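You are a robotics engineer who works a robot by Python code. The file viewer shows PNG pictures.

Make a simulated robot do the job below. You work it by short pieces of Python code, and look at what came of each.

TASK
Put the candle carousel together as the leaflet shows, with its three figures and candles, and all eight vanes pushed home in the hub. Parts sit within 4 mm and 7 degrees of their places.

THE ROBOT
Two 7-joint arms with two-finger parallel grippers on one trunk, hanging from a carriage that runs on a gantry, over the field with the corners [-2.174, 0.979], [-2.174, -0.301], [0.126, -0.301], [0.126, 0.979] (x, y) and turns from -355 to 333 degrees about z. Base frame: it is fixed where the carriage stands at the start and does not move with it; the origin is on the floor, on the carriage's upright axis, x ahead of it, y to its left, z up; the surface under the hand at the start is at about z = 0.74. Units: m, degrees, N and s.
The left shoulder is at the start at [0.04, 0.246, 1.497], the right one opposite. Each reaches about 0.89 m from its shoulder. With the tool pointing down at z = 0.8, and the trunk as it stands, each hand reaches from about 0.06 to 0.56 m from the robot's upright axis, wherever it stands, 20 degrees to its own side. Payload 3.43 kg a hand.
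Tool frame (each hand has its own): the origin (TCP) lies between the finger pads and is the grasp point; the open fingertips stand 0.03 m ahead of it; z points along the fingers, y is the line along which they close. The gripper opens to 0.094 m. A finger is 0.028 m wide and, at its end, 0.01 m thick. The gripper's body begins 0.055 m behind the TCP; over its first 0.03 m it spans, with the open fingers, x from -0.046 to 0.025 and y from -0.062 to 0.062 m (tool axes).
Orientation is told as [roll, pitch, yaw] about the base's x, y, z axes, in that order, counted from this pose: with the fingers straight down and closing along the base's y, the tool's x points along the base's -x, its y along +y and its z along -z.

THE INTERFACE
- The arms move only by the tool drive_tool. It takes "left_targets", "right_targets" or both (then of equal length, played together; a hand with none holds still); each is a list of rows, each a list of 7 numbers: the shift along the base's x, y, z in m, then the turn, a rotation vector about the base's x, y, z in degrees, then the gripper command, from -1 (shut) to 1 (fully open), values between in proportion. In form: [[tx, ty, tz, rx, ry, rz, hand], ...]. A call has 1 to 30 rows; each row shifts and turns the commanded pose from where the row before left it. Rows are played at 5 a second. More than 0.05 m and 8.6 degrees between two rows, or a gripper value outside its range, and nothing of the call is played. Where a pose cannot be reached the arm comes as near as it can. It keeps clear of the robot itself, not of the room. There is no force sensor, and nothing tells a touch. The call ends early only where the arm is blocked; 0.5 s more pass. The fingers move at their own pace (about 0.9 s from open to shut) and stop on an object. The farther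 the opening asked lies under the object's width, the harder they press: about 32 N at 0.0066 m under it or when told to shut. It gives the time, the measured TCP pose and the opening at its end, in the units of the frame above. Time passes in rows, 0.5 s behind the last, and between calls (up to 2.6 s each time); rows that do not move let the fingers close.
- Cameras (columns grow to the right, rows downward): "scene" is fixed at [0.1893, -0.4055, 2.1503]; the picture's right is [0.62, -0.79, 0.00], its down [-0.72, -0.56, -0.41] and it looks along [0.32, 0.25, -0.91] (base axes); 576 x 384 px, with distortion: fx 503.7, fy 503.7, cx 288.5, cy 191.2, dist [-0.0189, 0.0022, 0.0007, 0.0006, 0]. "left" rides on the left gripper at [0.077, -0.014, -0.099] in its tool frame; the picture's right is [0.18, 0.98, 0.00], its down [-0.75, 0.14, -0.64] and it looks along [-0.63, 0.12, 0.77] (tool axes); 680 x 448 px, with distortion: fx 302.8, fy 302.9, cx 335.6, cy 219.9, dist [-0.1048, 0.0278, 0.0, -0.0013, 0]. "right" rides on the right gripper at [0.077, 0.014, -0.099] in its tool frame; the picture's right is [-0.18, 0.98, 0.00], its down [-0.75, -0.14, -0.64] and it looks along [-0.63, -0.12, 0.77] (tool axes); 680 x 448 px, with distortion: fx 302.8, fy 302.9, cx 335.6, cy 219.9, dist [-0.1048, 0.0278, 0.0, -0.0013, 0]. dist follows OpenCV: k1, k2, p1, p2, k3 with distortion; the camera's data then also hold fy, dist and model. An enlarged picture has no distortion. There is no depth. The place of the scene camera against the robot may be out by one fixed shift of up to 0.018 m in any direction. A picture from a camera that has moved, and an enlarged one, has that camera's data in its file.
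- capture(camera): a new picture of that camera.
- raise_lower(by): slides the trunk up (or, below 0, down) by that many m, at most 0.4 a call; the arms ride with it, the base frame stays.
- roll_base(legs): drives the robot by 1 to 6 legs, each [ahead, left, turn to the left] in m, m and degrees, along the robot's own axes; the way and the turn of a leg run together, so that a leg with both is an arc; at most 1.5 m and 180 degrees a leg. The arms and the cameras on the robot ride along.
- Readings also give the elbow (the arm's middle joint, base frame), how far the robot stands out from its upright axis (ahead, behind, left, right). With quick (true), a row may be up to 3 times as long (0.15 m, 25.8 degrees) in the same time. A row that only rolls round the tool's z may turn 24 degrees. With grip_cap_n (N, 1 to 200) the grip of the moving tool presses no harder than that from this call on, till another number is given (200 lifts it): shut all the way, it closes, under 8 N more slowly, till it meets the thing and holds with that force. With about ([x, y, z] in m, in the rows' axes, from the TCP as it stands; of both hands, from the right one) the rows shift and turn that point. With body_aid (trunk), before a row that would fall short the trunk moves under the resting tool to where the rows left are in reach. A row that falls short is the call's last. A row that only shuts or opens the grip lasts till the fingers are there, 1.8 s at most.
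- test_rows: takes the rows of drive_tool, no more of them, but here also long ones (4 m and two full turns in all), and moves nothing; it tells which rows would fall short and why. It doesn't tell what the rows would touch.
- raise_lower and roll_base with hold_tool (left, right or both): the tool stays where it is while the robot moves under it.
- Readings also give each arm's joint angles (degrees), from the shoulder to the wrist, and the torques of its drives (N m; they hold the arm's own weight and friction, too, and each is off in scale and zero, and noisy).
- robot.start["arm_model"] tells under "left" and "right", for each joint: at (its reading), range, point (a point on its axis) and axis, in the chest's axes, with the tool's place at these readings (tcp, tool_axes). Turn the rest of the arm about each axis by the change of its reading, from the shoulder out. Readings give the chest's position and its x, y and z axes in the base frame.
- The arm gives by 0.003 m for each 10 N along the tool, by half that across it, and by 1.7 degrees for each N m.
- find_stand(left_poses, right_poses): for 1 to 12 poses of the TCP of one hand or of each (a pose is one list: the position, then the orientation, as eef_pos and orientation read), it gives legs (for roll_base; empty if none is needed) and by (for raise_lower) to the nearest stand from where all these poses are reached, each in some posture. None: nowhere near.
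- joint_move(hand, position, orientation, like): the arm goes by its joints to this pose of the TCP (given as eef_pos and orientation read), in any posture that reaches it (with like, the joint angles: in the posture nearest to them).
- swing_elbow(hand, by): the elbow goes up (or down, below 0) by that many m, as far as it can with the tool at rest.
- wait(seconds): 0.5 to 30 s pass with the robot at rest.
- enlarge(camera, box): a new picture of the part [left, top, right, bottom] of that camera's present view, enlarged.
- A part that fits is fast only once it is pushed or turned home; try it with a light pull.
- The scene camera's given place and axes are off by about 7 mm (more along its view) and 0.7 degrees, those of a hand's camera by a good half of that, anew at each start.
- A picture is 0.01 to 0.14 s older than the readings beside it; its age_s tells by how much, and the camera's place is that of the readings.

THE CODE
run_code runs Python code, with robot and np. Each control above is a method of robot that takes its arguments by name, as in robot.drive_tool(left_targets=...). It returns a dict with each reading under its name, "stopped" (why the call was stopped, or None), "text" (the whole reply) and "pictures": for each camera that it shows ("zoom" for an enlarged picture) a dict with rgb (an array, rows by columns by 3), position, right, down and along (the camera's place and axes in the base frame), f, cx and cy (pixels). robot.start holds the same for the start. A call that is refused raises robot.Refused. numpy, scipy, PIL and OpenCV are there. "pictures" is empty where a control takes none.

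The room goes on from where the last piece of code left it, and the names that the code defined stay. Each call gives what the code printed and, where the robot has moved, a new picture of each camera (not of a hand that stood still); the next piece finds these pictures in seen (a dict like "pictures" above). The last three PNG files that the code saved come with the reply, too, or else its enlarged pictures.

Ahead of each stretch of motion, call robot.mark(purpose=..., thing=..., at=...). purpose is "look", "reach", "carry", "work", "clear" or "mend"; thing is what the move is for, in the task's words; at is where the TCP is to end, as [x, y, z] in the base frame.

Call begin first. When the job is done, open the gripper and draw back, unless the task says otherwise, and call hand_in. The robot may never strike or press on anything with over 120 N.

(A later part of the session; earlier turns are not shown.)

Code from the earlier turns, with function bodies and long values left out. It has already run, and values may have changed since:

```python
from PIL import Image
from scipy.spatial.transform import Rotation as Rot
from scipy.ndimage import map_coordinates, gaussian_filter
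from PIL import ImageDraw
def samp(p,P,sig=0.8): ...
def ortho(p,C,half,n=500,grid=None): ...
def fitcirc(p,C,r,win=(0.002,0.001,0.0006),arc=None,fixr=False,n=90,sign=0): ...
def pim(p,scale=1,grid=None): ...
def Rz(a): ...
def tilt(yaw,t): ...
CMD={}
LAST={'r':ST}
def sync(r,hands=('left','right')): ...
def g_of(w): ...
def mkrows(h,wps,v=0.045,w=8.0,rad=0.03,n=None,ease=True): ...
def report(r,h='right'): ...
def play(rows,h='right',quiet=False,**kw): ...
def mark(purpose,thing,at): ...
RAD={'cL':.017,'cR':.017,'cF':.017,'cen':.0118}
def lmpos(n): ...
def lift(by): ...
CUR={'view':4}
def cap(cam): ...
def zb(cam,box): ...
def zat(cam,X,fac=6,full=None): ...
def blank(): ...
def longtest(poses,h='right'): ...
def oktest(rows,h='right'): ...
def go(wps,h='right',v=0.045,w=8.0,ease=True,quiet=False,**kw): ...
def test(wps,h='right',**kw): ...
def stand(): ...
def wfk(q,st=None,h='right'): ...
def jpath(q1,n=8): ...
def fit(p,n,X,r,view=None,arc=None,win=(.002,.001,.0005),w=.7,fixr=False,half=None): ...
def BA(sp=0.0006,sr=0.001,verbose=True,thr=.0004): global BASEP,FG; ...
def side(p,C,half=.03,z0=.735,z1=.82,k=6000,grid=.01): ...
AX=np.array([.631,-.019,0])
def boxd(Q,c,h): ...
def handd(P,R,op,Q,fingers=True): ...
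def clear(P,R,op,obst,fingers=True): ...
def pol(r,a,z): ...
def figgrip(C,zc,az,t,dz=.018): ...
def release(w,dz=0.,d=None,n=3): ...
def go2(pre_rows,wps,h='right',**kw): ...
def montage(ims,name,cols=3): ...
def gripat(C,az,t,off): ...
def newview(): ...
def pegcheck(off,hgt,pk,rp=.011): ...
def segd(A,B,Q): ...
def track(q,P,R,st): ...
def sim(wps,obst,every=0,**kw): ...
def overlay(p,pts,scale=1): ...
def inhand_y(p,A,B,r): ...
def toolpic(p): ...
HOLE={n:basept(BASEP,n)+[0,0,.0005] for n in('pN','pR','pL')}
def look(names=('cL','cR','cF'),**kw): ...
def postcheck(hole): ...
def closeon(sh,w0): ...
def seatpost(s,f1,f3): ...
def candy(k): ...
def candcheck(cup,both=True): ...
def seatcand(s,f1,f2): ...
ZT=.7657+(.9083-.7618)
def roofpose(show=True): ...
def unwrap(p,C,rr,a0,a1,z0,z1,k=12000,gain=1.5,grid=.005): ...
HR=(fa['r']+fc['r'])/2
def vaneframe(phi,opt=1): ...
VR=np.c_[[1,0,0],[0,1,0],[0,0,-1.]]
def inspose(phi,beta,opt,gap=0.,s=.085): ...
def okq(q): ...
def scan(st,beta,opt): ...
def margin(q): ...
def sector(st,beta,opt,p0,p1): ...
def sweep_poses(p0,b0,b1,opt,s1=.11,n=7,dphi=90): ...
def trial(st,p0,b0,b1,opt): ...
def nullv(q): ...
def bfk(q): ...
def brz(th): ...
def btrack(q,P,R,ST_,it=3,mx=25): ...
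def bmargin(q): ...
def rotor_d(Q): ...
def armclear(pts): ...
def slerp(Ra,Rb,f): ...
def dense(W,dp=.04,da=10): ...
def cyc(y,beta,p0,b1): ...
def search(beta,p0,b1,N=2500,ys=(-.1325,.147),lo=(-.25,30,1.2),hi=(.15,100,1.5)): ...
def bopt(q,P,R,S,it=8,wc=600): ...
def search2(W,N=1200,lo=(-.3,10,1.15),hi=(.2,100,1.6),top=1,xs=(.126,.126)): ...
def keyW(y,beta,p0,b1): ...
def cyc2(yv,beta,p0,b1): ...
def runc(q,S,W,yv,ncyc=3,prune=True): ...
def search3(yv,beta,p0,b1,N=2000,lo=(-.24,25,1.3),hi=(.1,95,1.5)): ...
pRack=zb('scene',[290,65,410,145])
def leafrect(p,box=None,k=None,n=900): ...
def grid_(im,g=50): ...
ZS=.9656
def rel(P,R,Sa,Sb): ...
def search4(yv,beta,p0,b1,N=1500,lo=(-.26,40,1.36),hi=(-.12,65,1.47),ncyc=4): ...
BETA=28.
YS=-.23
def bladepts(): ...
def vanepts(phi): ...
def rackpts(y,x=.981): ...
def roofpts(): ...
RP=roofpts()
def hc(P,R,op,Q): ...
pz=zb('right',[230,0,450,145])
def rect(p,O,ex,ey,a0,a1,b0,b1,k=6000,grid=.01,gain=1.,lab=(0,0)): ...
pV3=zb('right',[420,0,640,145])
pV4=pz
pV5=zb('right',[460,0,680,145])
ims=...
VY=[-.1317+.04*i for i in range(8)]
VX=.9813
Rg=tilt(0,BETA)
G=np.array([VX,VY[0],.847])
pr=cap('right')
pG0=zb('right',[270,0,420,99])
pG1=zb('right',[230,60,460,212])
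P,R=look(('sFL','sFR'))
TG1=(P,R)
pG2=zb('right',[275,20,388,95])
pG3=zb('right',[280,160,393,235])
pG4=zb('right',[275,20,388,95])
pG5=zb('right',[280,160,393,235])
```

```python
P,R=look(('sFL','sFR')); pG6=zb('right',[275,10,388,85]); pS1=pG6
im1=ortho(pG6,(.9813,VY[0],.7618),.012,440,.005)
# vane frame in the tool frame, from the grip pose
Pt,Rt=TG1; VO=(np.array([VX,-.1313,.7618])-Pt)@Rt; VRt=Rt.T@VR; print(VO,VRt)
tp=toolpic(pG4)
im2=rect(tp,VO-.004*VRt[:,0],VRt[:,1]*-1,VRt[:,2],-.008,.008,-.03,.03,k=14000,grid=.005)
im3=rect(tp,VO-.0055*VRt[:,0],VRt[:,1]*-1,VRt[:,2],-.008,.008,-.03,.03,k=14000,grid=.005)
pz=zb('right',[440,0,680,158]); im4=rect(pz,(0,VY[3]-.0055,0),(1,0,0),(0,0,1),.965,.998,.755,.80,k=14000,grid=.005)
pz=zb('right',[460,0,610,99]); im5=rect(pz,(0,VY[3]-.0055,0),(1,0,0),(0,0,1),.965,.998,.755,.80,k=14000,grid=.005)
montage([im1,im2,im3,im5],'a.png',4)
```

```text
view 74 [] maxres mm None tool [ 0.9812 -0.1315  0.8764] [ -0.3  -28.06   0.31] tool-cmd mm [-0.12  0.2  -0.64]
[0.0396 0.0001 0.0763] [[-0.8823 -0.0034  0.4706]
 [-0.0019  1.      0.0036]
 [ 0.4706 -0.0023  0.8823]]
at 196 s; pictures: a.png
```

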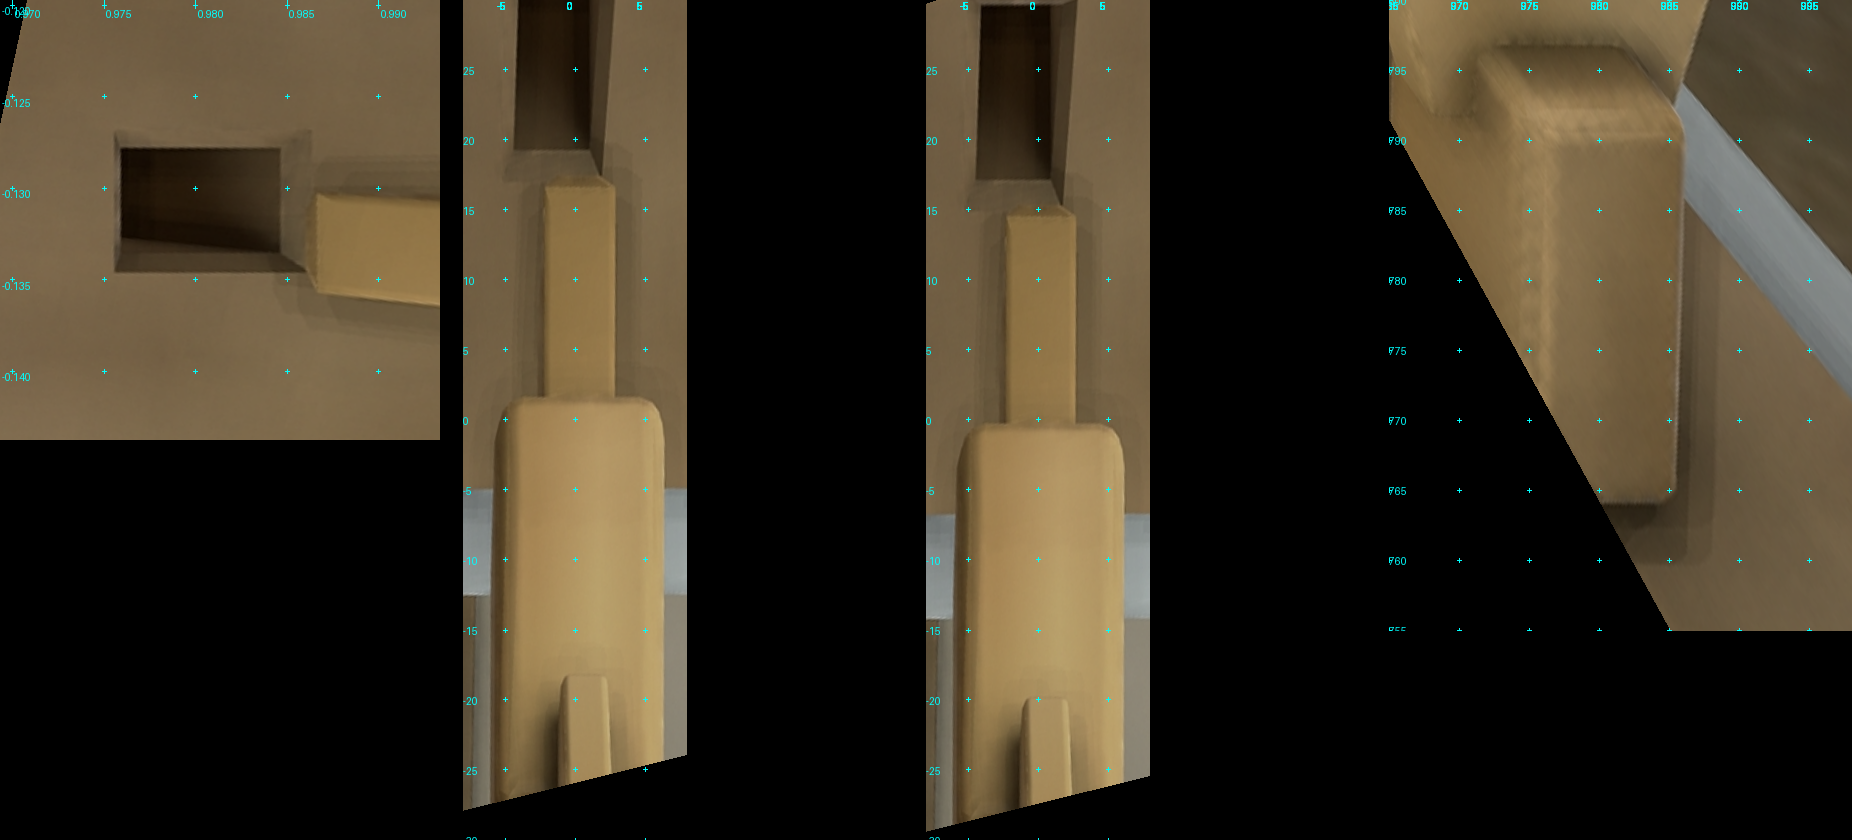

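```python
from scipy.spatial import cKDTree
VX=.981; VO=VO-.0003*VRt[:,0]-.0003*VRt[:,1]; TL=.018
OUT=np.array([(-.018,.004),(0,.006),(.022,.008),(.06,.019),(.0987,.030),(.112,.0215),(.1167,0)]); BP=bladepts()
def vpose(phi,gap,z=None,c=None):
    "tool pose that has the tenon's tip gap outside the hub's rim"
    V=vaneframe(phi); O=pol(.035+TL+gap,phi,z or ZS); O[:2]+=0 if c is None else np.array(c[:2])-np.array(AX[:2]); R=V@VRt.T; return O-R@VO,R
KN=np.array([pol(.035,a,z) for a in range(0,360,15) for z in(.956,.975)]+[pol(.012,a,z) for a in range(0,360,45) for z in(.985,1.003)])
def simv(wps,vanes,rackleft,held,every=0,**kw):
    rows=mkrows('right',wps,**kw); P,R=CMD['right']; q=np.array(LAST['r']['right_joint angles'],float); st=stand(); best={}; M=np.full(7,99.); ac=9
    ob={'roof':RP,'hub':KN}; ob.update({'v%d'%a:vanepts(a) for a in vanes})
    if len(rackleft): ob['rack']=np.concatenate([rackpts(VY[i]) for i in rackleft])
    for i,rw in enumerate(rows):
      for h_ in(0,1):
        P=P+np.array(rw[:3])/2; R=Rot.from_rotvec(np.array(rw[3:6])/2,degrees=True).as_matrix()@R; op=max(.047*(rw[6]+1),.007)
        for n,Q in ob.items():
            k,d=hc(P,R,op,Q)
            if held:
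                d2=round(cKDTree(Q).query(P+(VO+BP@VRt.T)@R.T)[0].min()*1e3)
                if d2<d: k,d='VANE',d2
            if n not in best or d<best[n][1]: best[n]=(k,d,i)
      q=track(q,P,R,st); pts=wfk(q,st)[2]; M=np.minimum(M,bmargin(q[None])[0]); ac=min(ac,armclear(pts[None])[0])
      if every and i%every==0: print(i,q.round(0).astype(int).tolist(),pts[3].round(2))
    print(len(rows),'rows; end q',q.round(0).astype(int).tolist(),'margins',M.round(0).astype(int).tolist(),'arm',round(ac*1e3),{n:v for n,v in best.items() if v[1]<60})
    t=oktest(mkrows('right',wps,n=min(30,len(rows)),**kw)); print(t[1][:160]); return t[0],best
def shuttle(y):
    x0,y0,t0=LAST['r']['robot x, y, heading']; d=Rz(-t0)[:2,:2]@np.array([.1245-x0,y-y0]); s0=stand()
    r=robot.roll_base(legs=[[float(d[0]),float(d[1]),0.]]); LAST['r']=r
    if r['stopped']: print(r['text'])
    sync(r); report(r); print('stand',r['robot x, y, heading']); return r
PHI=-64.8
mark('carry','first vane',vpose(PHI,.006)[0])
shuttle(YS)
def turnin(phi,gap=.006):
    I=vpose(phi,gap); J=vpose(phi,.075); P0,R0_=CMD['right']
    return [(np.array([.91,-.262,.925]),slerp(R0_,I[1],.27)),(np.array([.79,-.255,.962]),slerp(R0_,I[1],.8)),(J[0],I[1]),(I[0],I[1],None,.025)]
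w=turnin(PHI); simv(w,[-20,-110],range(1,8),True,every=3); blank()
```

```text
t197.1 right [ 0.9789 -0.2507  0.8771] [-0.1, -28.1, 0.2] open 0.0066 | meas-cmd mm [0. 0. 0.] deg [0. 0. 0.] | q [32, 45, -26, 37, -32, -34, 84] elb [ 0.61 -0.39  1.22] chest z 1.4116 
stand [0.1216, -0.2327, 50.3]
0 [27, 48, -24, 44, -34, -32, 87] [ 0.61 -0.41  1.21]
3 [-2, 59, -8, 70, -32, -10, 100] [ 0.57 -0.53  1.23]
6 [-20, 57, 3, 75, -23, 17, 99] [ 0.53 -0.57  1.23]
9 [-22, 52, 4, 70, -21, 45, 94] [ 0.51 -0.57  1.21]
12 [-16, 45, -4, 65, -20, 69, 89] [ 0.5  -0.54  1.17]
15 [-13, 40, -7, 69, -19, 65, 86] [ 0.48 -0.52  1.15]
17 rows; end q [-13, 40, -7, 70, -19, 64, 86] margins [44, 50, 99, 36, 48, 44, 71] arm 114 {'roof': ('fing', 44, 16), 'hub': ('VANE', 10, 16), 'v-20': ('VANE', 22, 16), 'v-110': ('VANE', 22, 16)}
every row is in reach
at 197 s; pictures: scene, right, left, z.png
```

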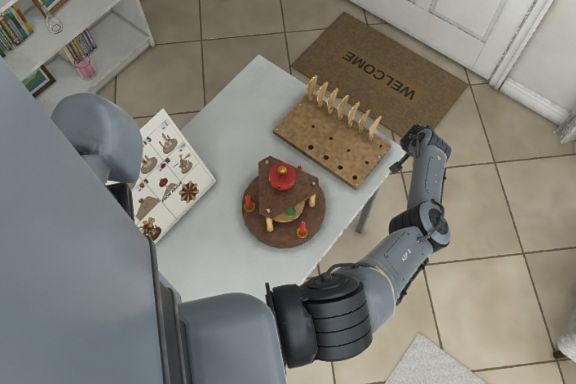

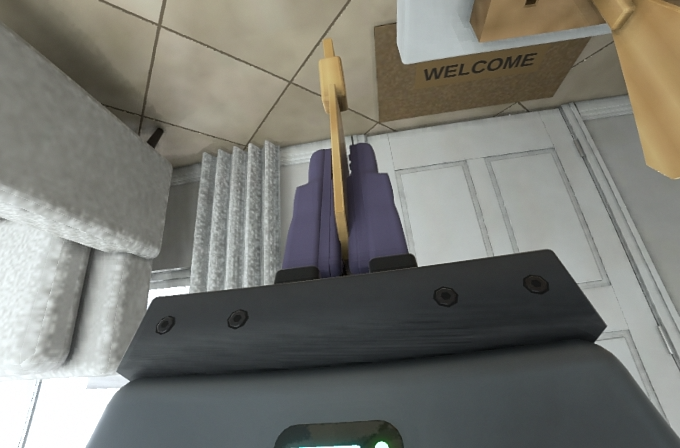

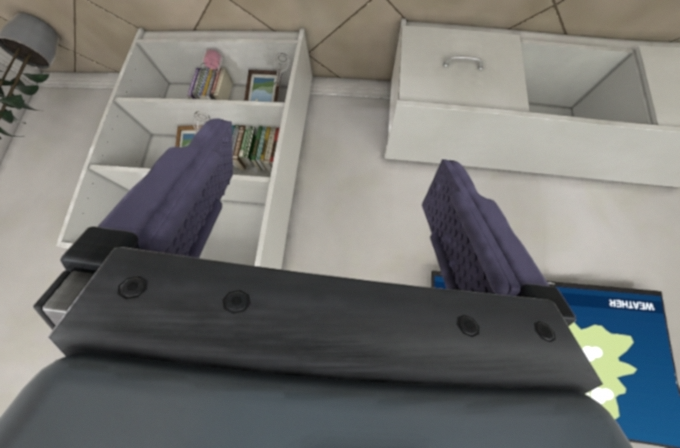

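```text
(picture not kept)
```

```python
go(w)
newview(); fs_=cap('scene'); pr=cap('right')
SL=pol(.035,PHI,ZS)
pa=zat('scene',SL,6,fs_); pb=zat('right',SL,4,pr)
montage([pim(pr),pim(pb,1,50),pim(pa,1.5,50)],'a.png',2)
```

```text
t200.9 right [ 0.6912 -0.1491  0.9646] [105.0, -26.3, -6.3] open 0.0066 | meas-cmd mm [-0.8  1.5 -1.1] deg [-0.1  0.1  0.1] | q [-12, 39, -6, 69, -24, 64, 82] elb [ 0.48 -0.52  1.15] chest z 1.4116
at 201 s; pictures: scene, right, a.png
```

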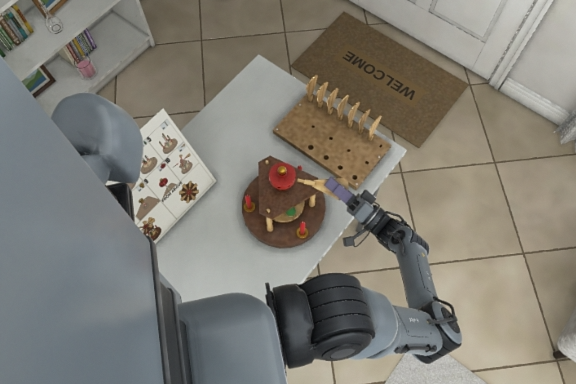

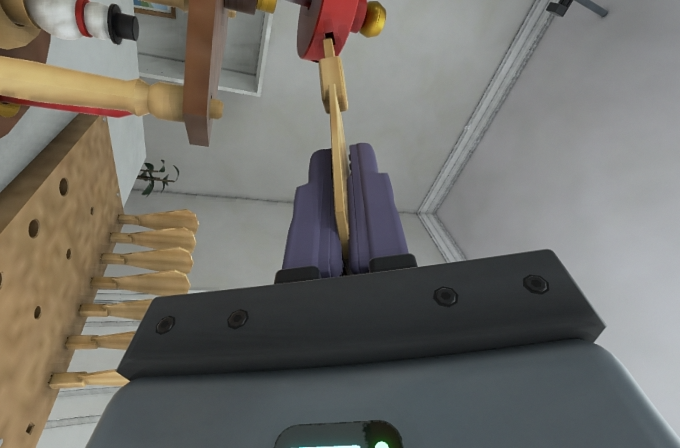

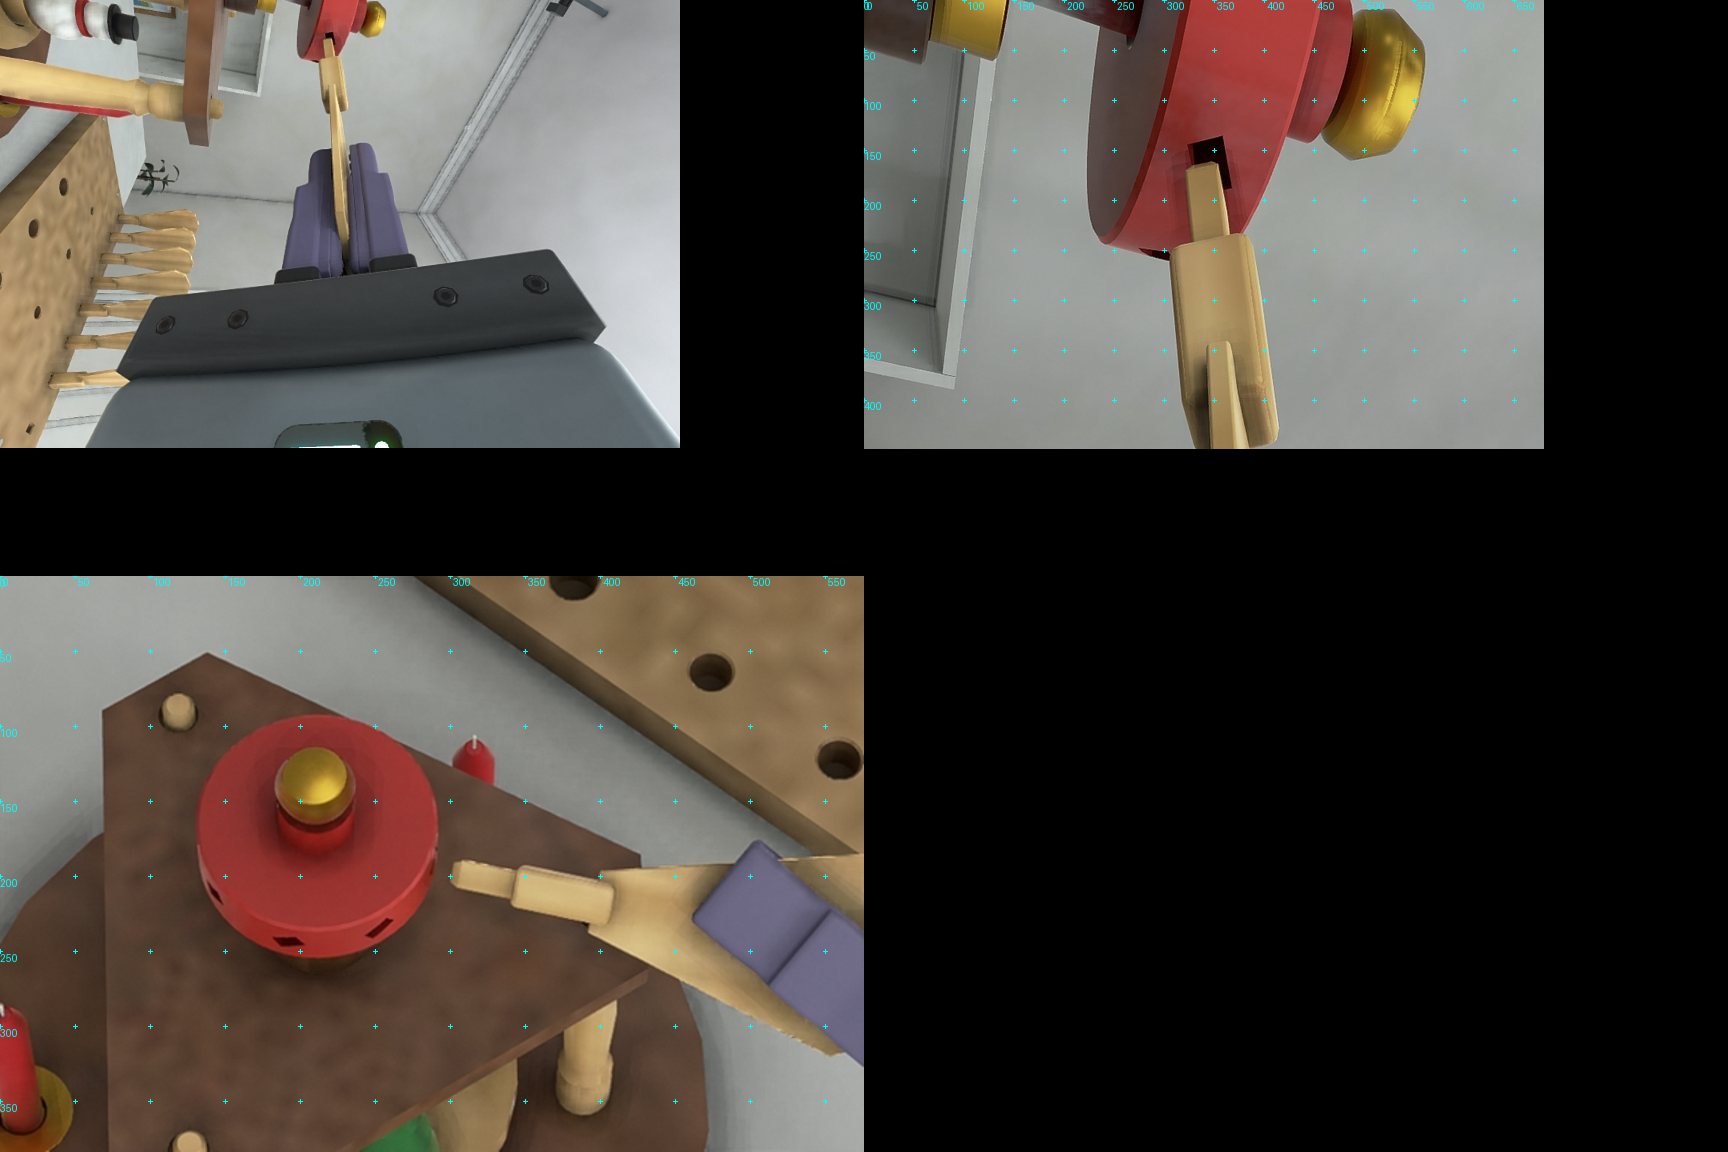

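```python
from scipy.ndimage import label as nlabel
def cyl(p,C,a0,a1,z0=.957,z1=.974,k=10000,rr=.035,sig=.5):
    th=np.arange(a0,a1,np.degrees(1/k/rr)); z=np.arange(z1,z0,-1/k); T_,Z_=np.meshgrid(np.radians(th),z)
    return samp(p,np.stack([C[0]+rr*np.cos(T_),C[1]+rr*np.sin(T_),Z_],-1),sig),th,z
def slots(p,C,a0,a1):
    I,th,z=cyl(p,C,a0,a1); Rr=np.nan_to_num(I[...,0]); ref=gaussian_filter(np.percentile(Rr,80,axis=0),30); D=np.clip((.8-Rr/ref)/.3,0,1)
    L,n=nlabel(D>.3); out=[]
    for i in range(1,n+1):
        m=L==i; a=m.sum()*.01
        if 25<a<70: W=D*m; out.append((round(float((W.sum(0)*th).sum()/W.sum()),2),round(float((W.sum(1)*z).sum()/W.sum()),5),round(a)))
    return sorted(out)
def hubfit(p,quiet=False):
    f=fitcirc(p,(AX[0],AX[1],.975),HR,win=(.002,.001,.0006),arc=(-40,120),fixr=True); f2=fitcirc(p,(AX[0],AX[1],.9565),HR,win=(.002,.001,.0006),arc=(160,285),fixr=True)
    s=slots(p,(f['C']+f2['C'])/2,-200,-80); print('hub top',f['C'][:2].round(5),'bottom',f2['C'][:2].round(5),'slots',s); return (f['C']+f2['C'])/2,s
C,s=hubfit(pa)
V=vaneframe(PHI); O=np.array([C[0],C[1],ZS])-.035*V[:,2]
im1=rect(pa,O+.0025*V[:,1],-V[:,2],V[:,0],-.01,.06,-.012,.012,k=14000,grid=.004)
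im2=unwrap(pa,C,.035,-200,-80,.953,.978,k=12000)
tp=toolpic(pb); Ot=VO+TL*VRt[:,2]
im3=rect(tp,Ot-.004*VRt[:,0],-VRt[:,2],VRt[:,1],-.02,.05,-.008,.008,k=14000,grid=.004)
print(V.round(3))
montage([im1,im2,im3],'a.png',1)
```

```text
hub top [ 0.6308 -0.0188] bottom [ 0.6307 -0.0187] slots [(-155.08, 0.96598, 45), (-110.4, 0.96618, 41)]
[[ 0.784 -0.452 -0.426]
 [ 0.369 -0.213  0.905]
 [ 0.5    0.866 -0.   ]]
at 201 s; pictures: a.png
```

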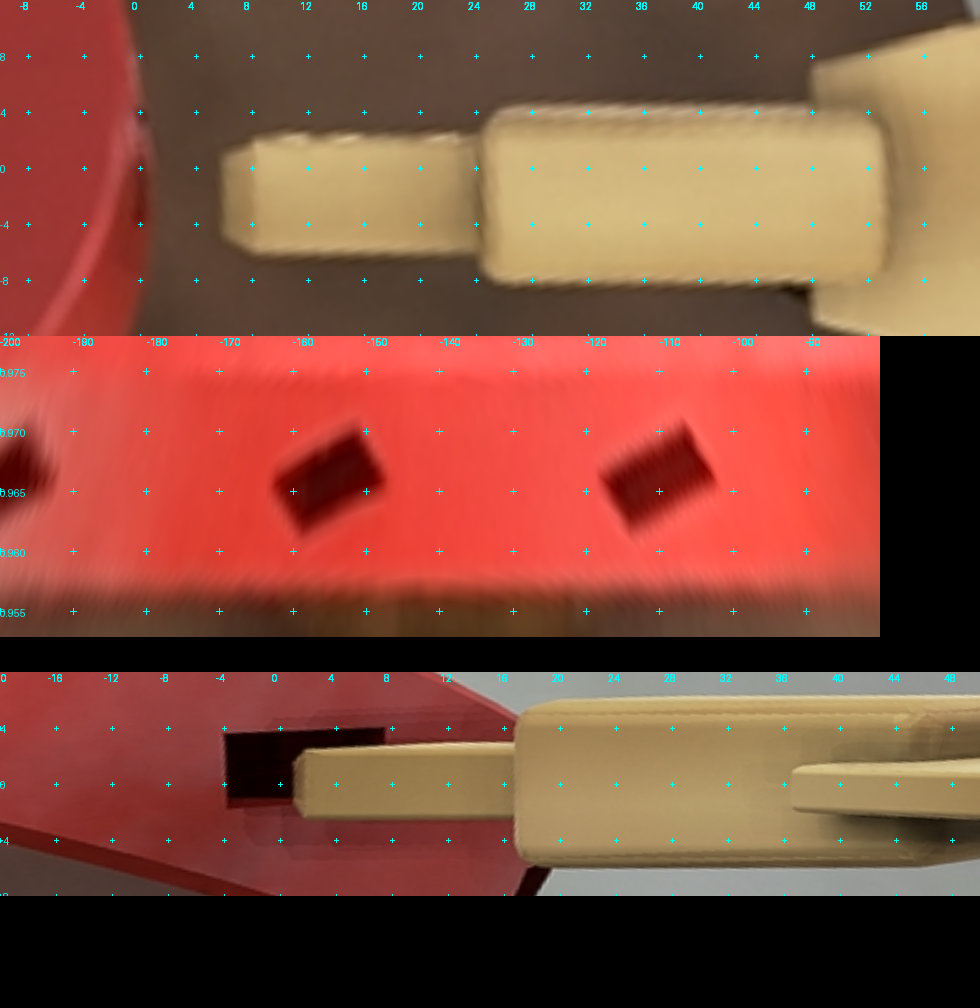

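```python
def meas(phi,show=True):
    newview(); fs_=cap('scene'); pr=cap('right'); SL=pol(.035,phi,ZS)
    pa=zat('scene',SL,6,fs_); pb=zb('right',[272,0,385,75]); C,s=hubfit(pa)
    V=vaneframe(phi); O=np.array([C[0],C[1],ZS])-.035*V[:,2]
    im1=rect(pa,O+.0025*V[:,1],-V[:,2],V[:,0],-.02,.06,-.012,.012,k=12000,grid=.004)
    tp=toolpic(pb); Ot=VO+TL*VRt[:,2]
    im3=rect(tp,Ot-.004*VRt[:,0],-VRt[:,2],VRt[:,1],-.02,.06,-.012,.012,k=12000,grid=.004)
    if show: montage([im1,im3,unwrap(pa,C,.035,-200,-80,.953,.977,k=12000)],'a.png',1)
    CUR['pa'],CUR['pb'],CUR['C'],CUR['slots']=pa,pb,C,s
    return pa,pb
def vmove(w_,n_,a_,phi,v=.004,g=-1.):
    d=vaneframe(phi)@np.array([w_,n_,a_])*1e-3; r=go([(CMD['right'][0]+d,None,g,v)]); print(r['right_joint torques']); return r
print(LAST['r']['right_joint torques'])
mark('work','first vane',vpose(PHI,-TL)[0])
vmove(1.8,.75,4,PHI); pa,pb=meas(PHI)
```

```text
[7.74, 12.42, 5.21, 5.97, 0.43, 0.99, -0.25]
t202.0 right [ 0.6912 -0.1462  0.967 ] [104.9, -26.3, -6.3] open 0.0066 | meas-cmd mm [-0.1  0.2 -0.3] deg [-0.2  0.1  0.1] | q [-12, 39, -6, 70, -24, 63, 83] elb [ 0.48 -0.51  1.15] chest z 1.4116 
[7.88, 11.95, 4.95, 6.47, 0.44, 1.1, -0.26]
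hub top [ 0.6308 -0.0188] bottom [ 0.6307 -0.0187] slots [(-155.05, 0.96598, 45), (-110.42, 0.96617, 41)]
at 202 s; pictures: scene, right, a.png
```

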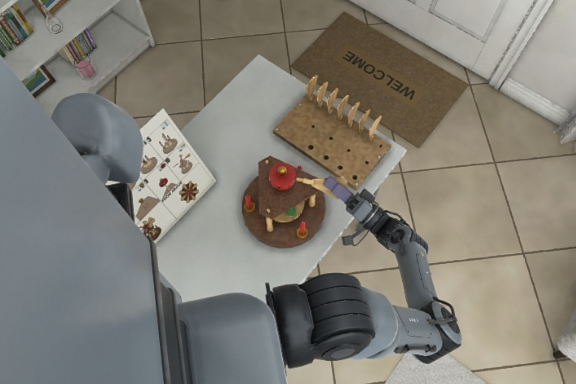

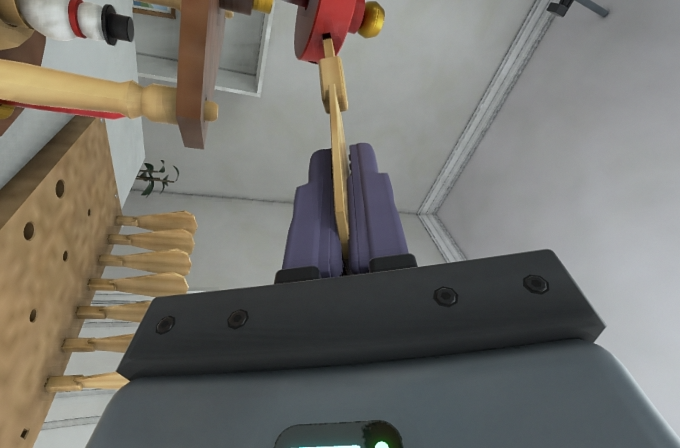

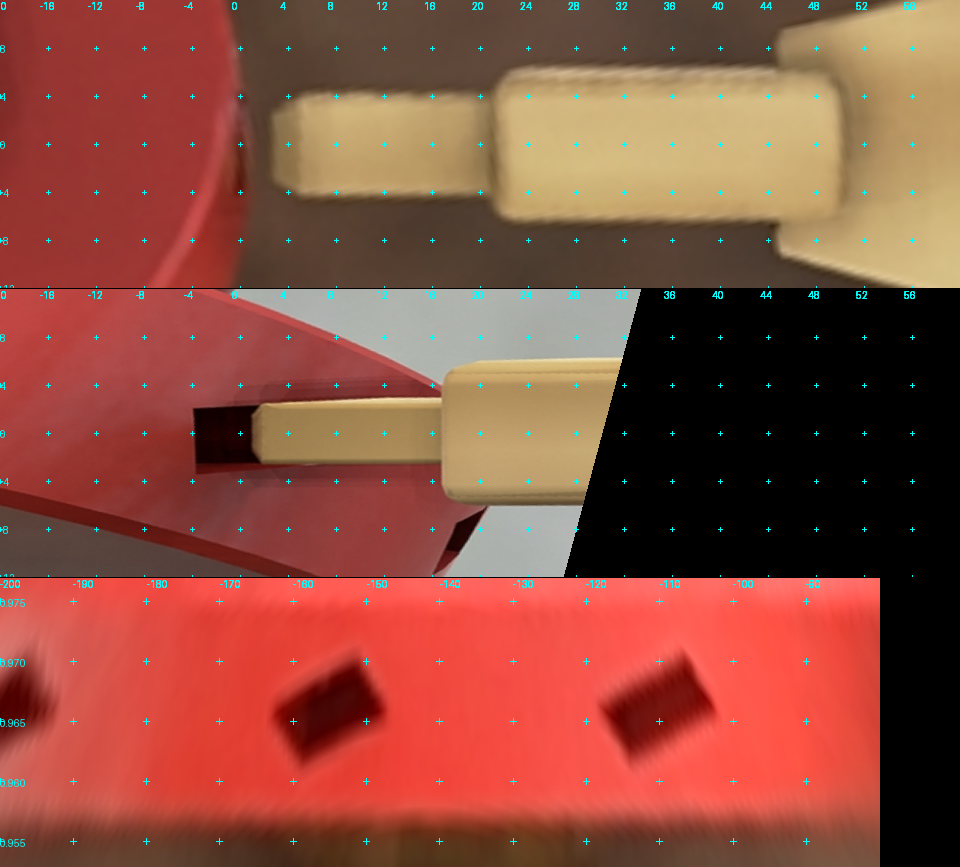

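```python
vmove(0,-.5,11,PHI,v=.004); pa,pb=meas(PHI)
```

```text
t203.3 right [ 0.6855 -0.136   0.9659] [104.9, -26.3, -6.3] open 0.0066 | meas-cmd mm [-1.4  0.4 -0.9] deg [-0.2  0.1  0.1] | q [-12, 38, -6, 70, -24, 62, 82] elb [ 0.48 -0.51  1.14] chest z 1.4116 
[7.11, 10.19, 5.99, 6.66, 0.55, 0.83, -0.29]
hub top [ 0.6308 -0.0188] bottom [ 0.6307 -0.0187] slots [(-155.04, 0.96598, 45), (-110.46, 0.96618, 41)]
at 203 s; pictures: scene, right, a.png
```

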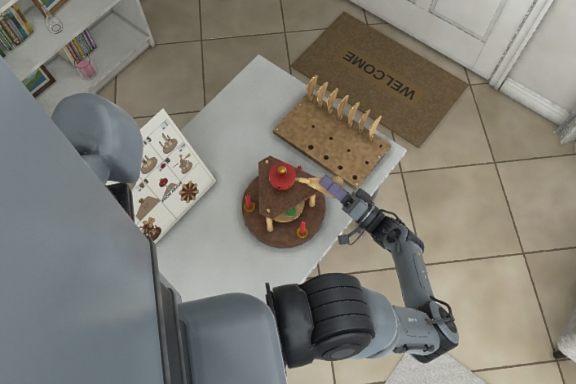

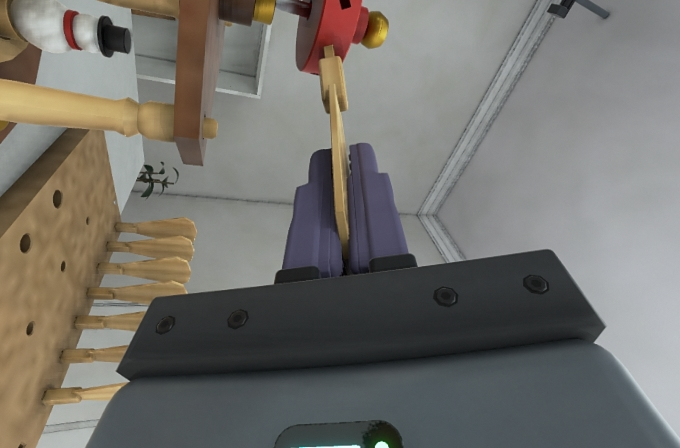

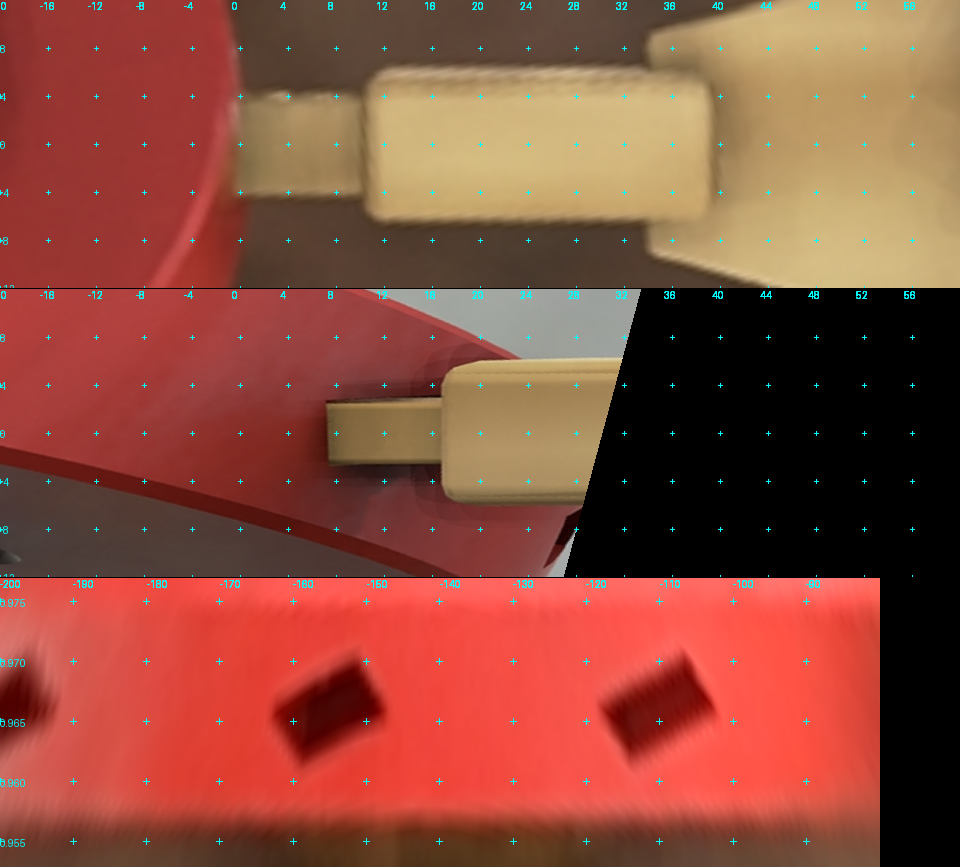

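```python
def basechk():
    fs_=cap('scene'); out=[]
    for n in('cL','cR'):
        X=lmpos(n); f=fitcirc(zat('scene',X,6,fs_),X,RAD[n],win=(.003,.001,.0005),fixr=True); out.append((n,((f['C']-X)[:2]*1e3).round(2).tolist(),f['n']))
    print('base shift mm',out)
vmove(0,0,9,PHI,v=.004); pa,pb=meas(PHI); basechk()
```

```text
t204.2 right [ 0.6819 -0.1276  0.9668] [104.9, -26.3, -6.3] open 0.0066 | meas-cmd mm [-1.2  0.6 -0. ] deg [-0.2  0.1  0.1] | q [-11, 37, -6, 71, -24, 61, 82] elb [ 0.48 -0.51  1.14] chest z 1.4116 
[8.16, 10.77, 5.26, 6.57, 0.54, 0.98, -0.28]
hub top [ 0.6308 -0.0187] bottom [ 0.6307 -0.0186] slots [(-155.39, 0.96603, 44), (-111.0, 0.96617, 41)]
base shift mm [('cL', [0.04, -0.07], 76), ('cR', [0.17, -0.05], 70)]
at 204 s; pictures: scene, right, a.png
```

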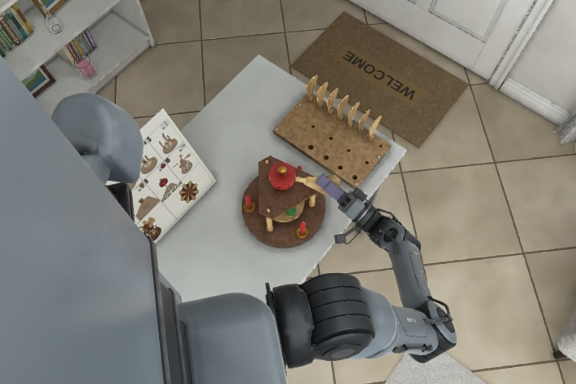

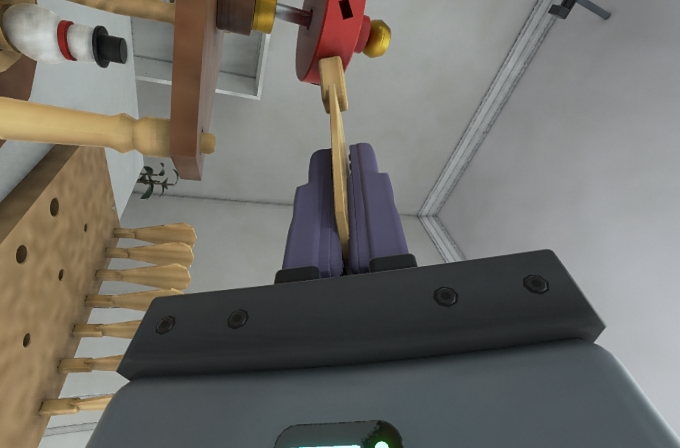

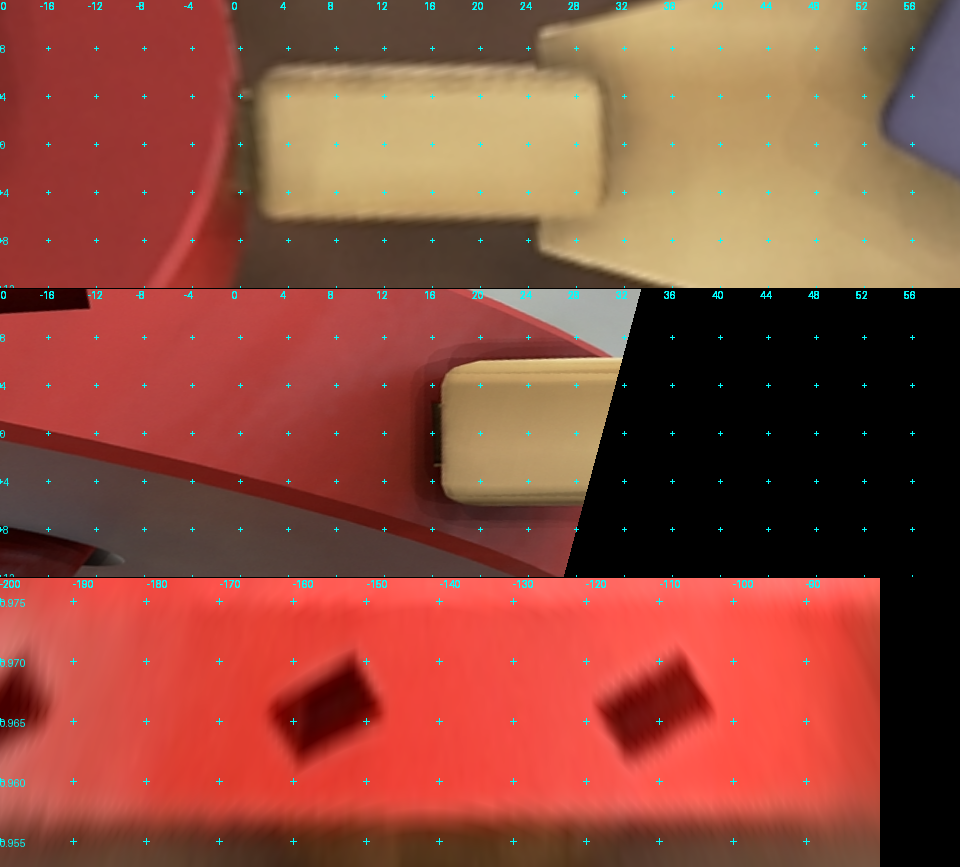

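```python
vmove(0,0,3,PHI,v=.003); pa,pb=meas(PHI); basechk()
```

```text
t205.1 right [ 0.6818 -0.1252  0.9672] [104.9, -26.3, -6.3] open 0.0066 | meas-cmd mm [0.  0.3 0.4] deg [-0.2  0.1  0.1] | q [-11, 37, -6, 71, -24, 60, 82] elb [ 0.48 -0.5   1.14] chest z 1.4116 
[8.1, 10.29, 4.89, 6.71, 0.33, 0.94, -0.28]
hub top [ 0.6304 -0.0173] bottom [ 0.6303 -0.0171] slots [(-154.75, 0.96604, 45), (-110.11, 0.9663, 41)]
base shift mm [('cL', [0.03, -0.06], 77), ('cR', [0.15, -0.06], 68)]
at 205 s; pictures: scene, a.png
```

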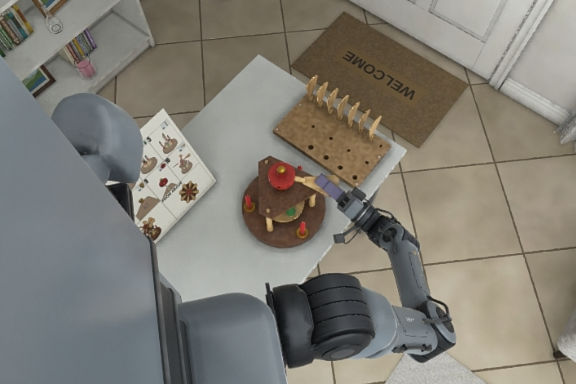

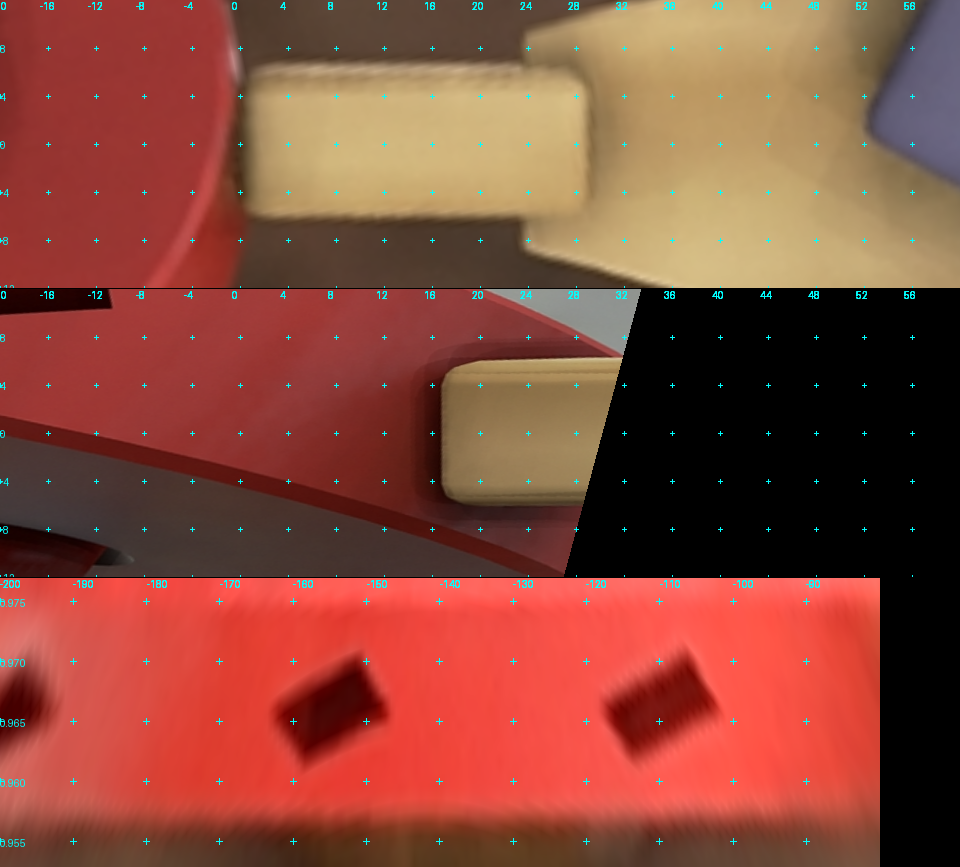

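```python
vmove(0,0,-4.5,PHI,v=.004); pa,pb=meas(PHI); basechk()
```

```text
t206.0 right [ 0.6841 -0.1299  0.9674] [104.9, -26.3, -6.3] open 0.0066 | meas-cmd mm [ 0.4 -0.3  0.6] deg [-0.2  0.1  0.1] | q [-11, 38, -6, 70, -24, 61, 82] elb [ 0.47 -0.51  1.14] chest z 1.4116 
[8.23, 11.03, 5.22, 6.71, 0.41, 1.06, -0.35]
hub top [ 0.631  -0.0186] bottom [ 0.6309 -0.0186] slots [(-154.83, 0.96604, 45), (-110.22, 0.9662, 40)]
base shift mm [('cL', [0.05, -0.06], 78), ('cR', [0.15, -0.07], 66)]
at 206 s; pictures: scene, right, a.png
```

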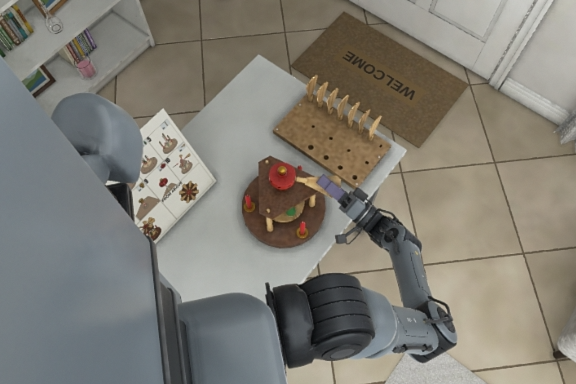

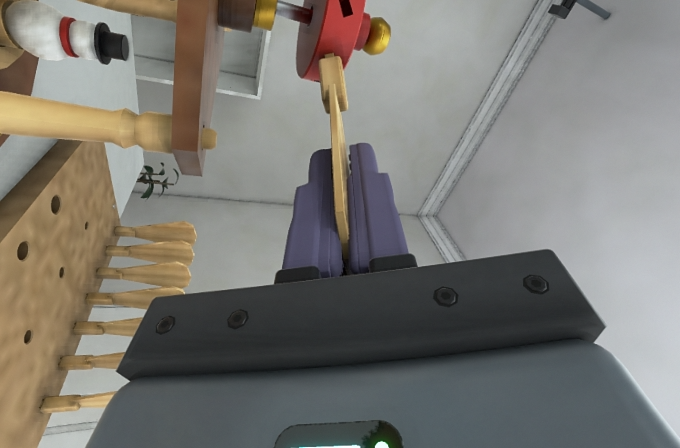

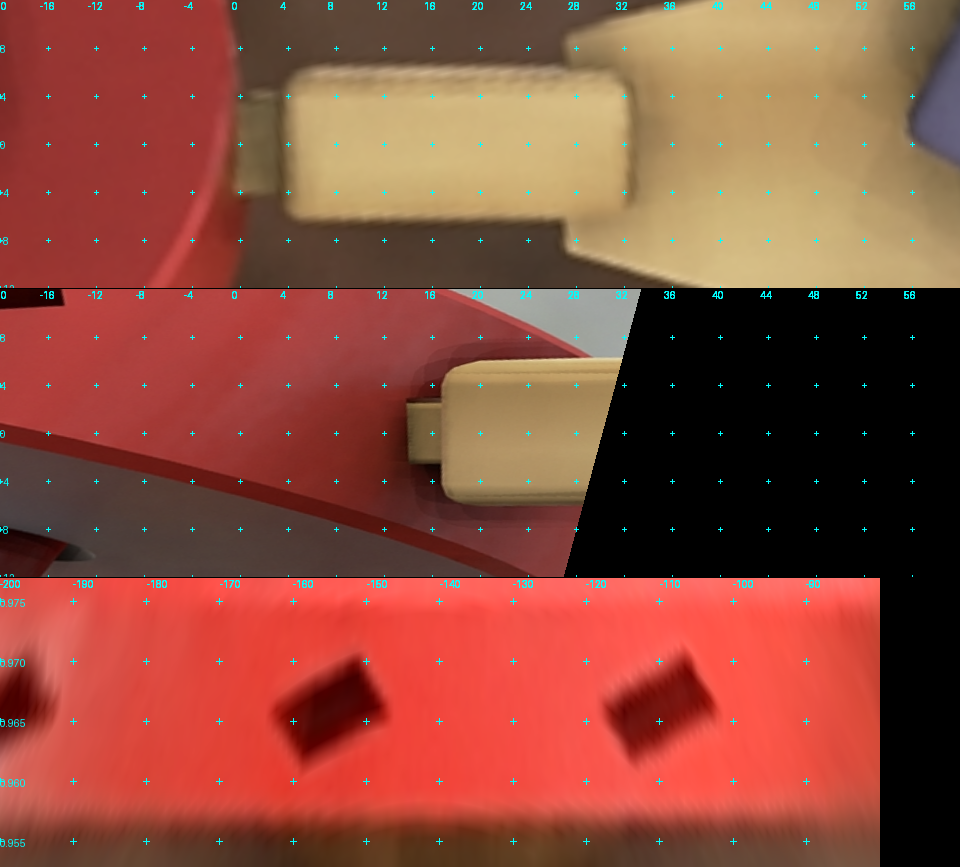

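```python
def roofchk():
    fs_=cap('scene'); out=[]
    for n in('pL','pN','pR'):
        X=np.r_[HOLE[n][:2],ZT]; f=fitcirc(zat('scene',X,6,fs_),X,.0045,win=(.003,.001,.0007)); out.append((n,None if f is None else ((f['C']-X)[:2]*1e3).round(1).tolist()))
    print('pegs mm',out)
roofchk()
vmove(0,0,8.1,PHI,v=.003); pa,pb=meas(PHI); basechk(); roofchk()
```

```text
pegs mm [('pL', [-1.3, -1.5]), ('pN', [-1.7, -1.9]), ('pR', [2.6, -1.0])]
t207.5 right [ 0.6811 -0.1218  0.9672] [104.9, -26.3, -6.3] open 0.0066 | meas-cmd mm [0.9 0.5 0.4] deg [-0.2  0.1  0.1] | q [-11, 38, -8, 71, -21, 60, 84] elb [ 0.48 -0.5   1.14] chest z 1.4117 
[7.76, 11.32, 5.78, 7.66, 0.32, 0.92, -0.21]
hub top [ 0.629  -0.0146] bottom [ 0.6288 -0.0144] slots [(-155.04, 0.96602, 44), (-110.51, 0.96641, 42)]
base shift mm [('cL', [0.04, -0.05], 77), ('cR', [0.17, -0.05], 67)]
pegs mm [('pL', [-2.8, 1.4]), ('pN', [-3.2, 1.2]), ('pR', [-0.0, 1.0])]
at 208 s; pictures: scene, right, a.png
```

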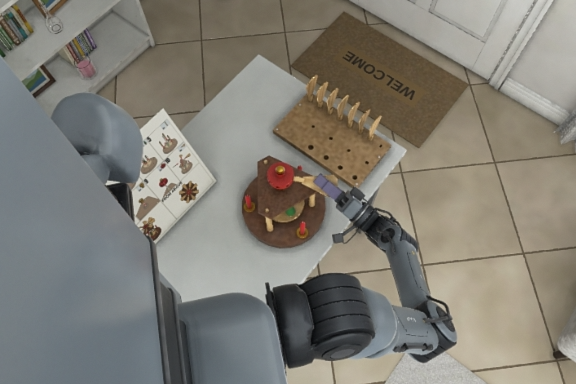

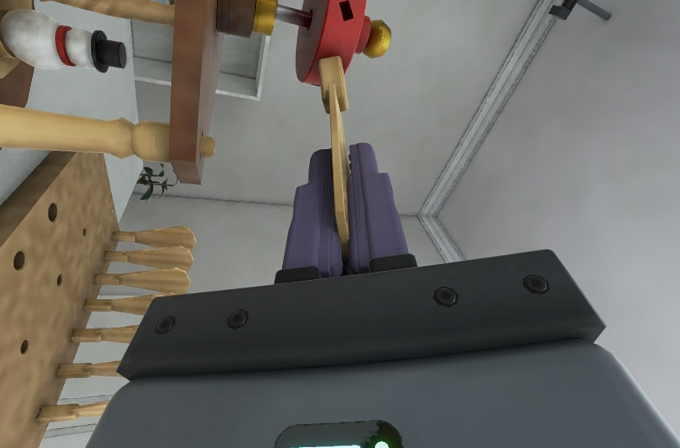

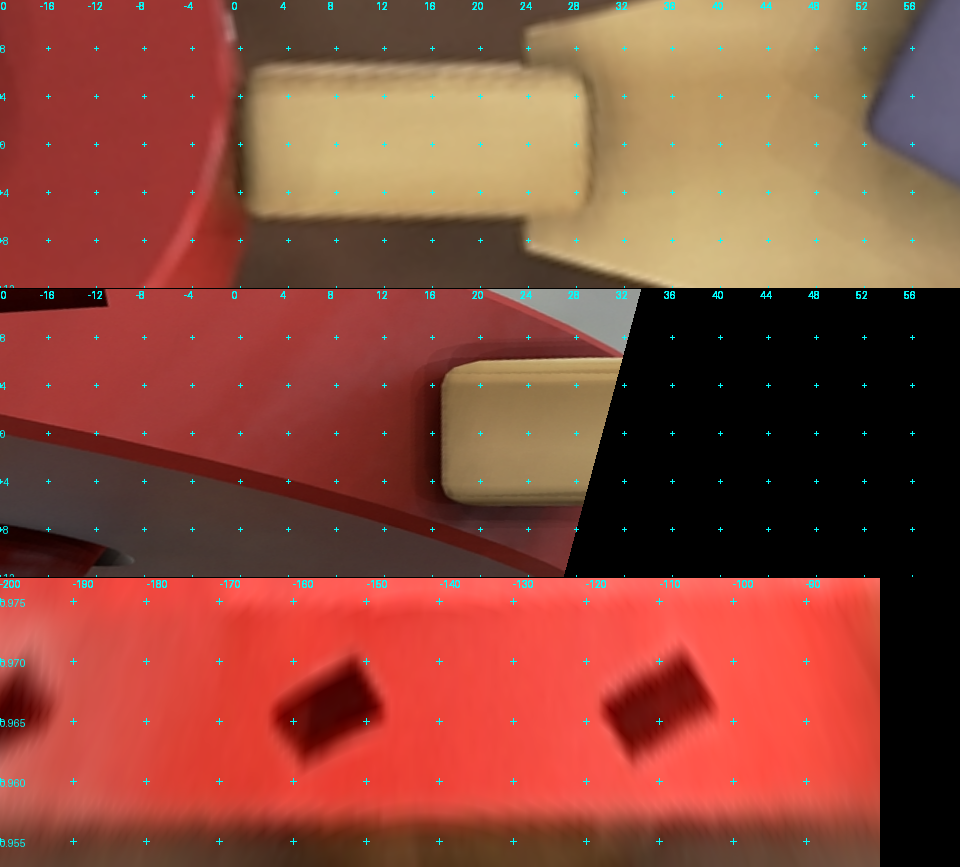

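```python
vmove(0,0,-7.2,PHI,v=.004); pa,pb=meas(PHI); basechk(); roofchk()
```

```text
t208.7 right [ 0.6836 -0.1281  0.9662] [104.9, -26.3, -6.3] open 0.0066 | meas-cmd mm [ 0.3  0.7 -0.6] deg [-0.2  0.1  0.1] | q [-11, 38, -8, 71, -21, 61, 84] elb [ 0.48 -0.51  1.14] chest z 1.4117 
[8.11, 10.78, 5.44, 6.58, 0.51, 1.06, -0.25]
hub top [ 0.631  -0.0182] bottom [ 0.631  -0.0181] slots [(-155.2, 0.96604, 45), (-110.65, 0.96614, 42)]
base shift mm [('cL', [0.02, -0.07], 78), ('cR', [0.17, -0.06], 67)]
pegs mm [('pL', [-1.0, -1.3]), ('pN', [-1.6, -1.5]), ('pR', [0.7, -1.2])]
at 209 s; pictures: scene, right, a.png
```

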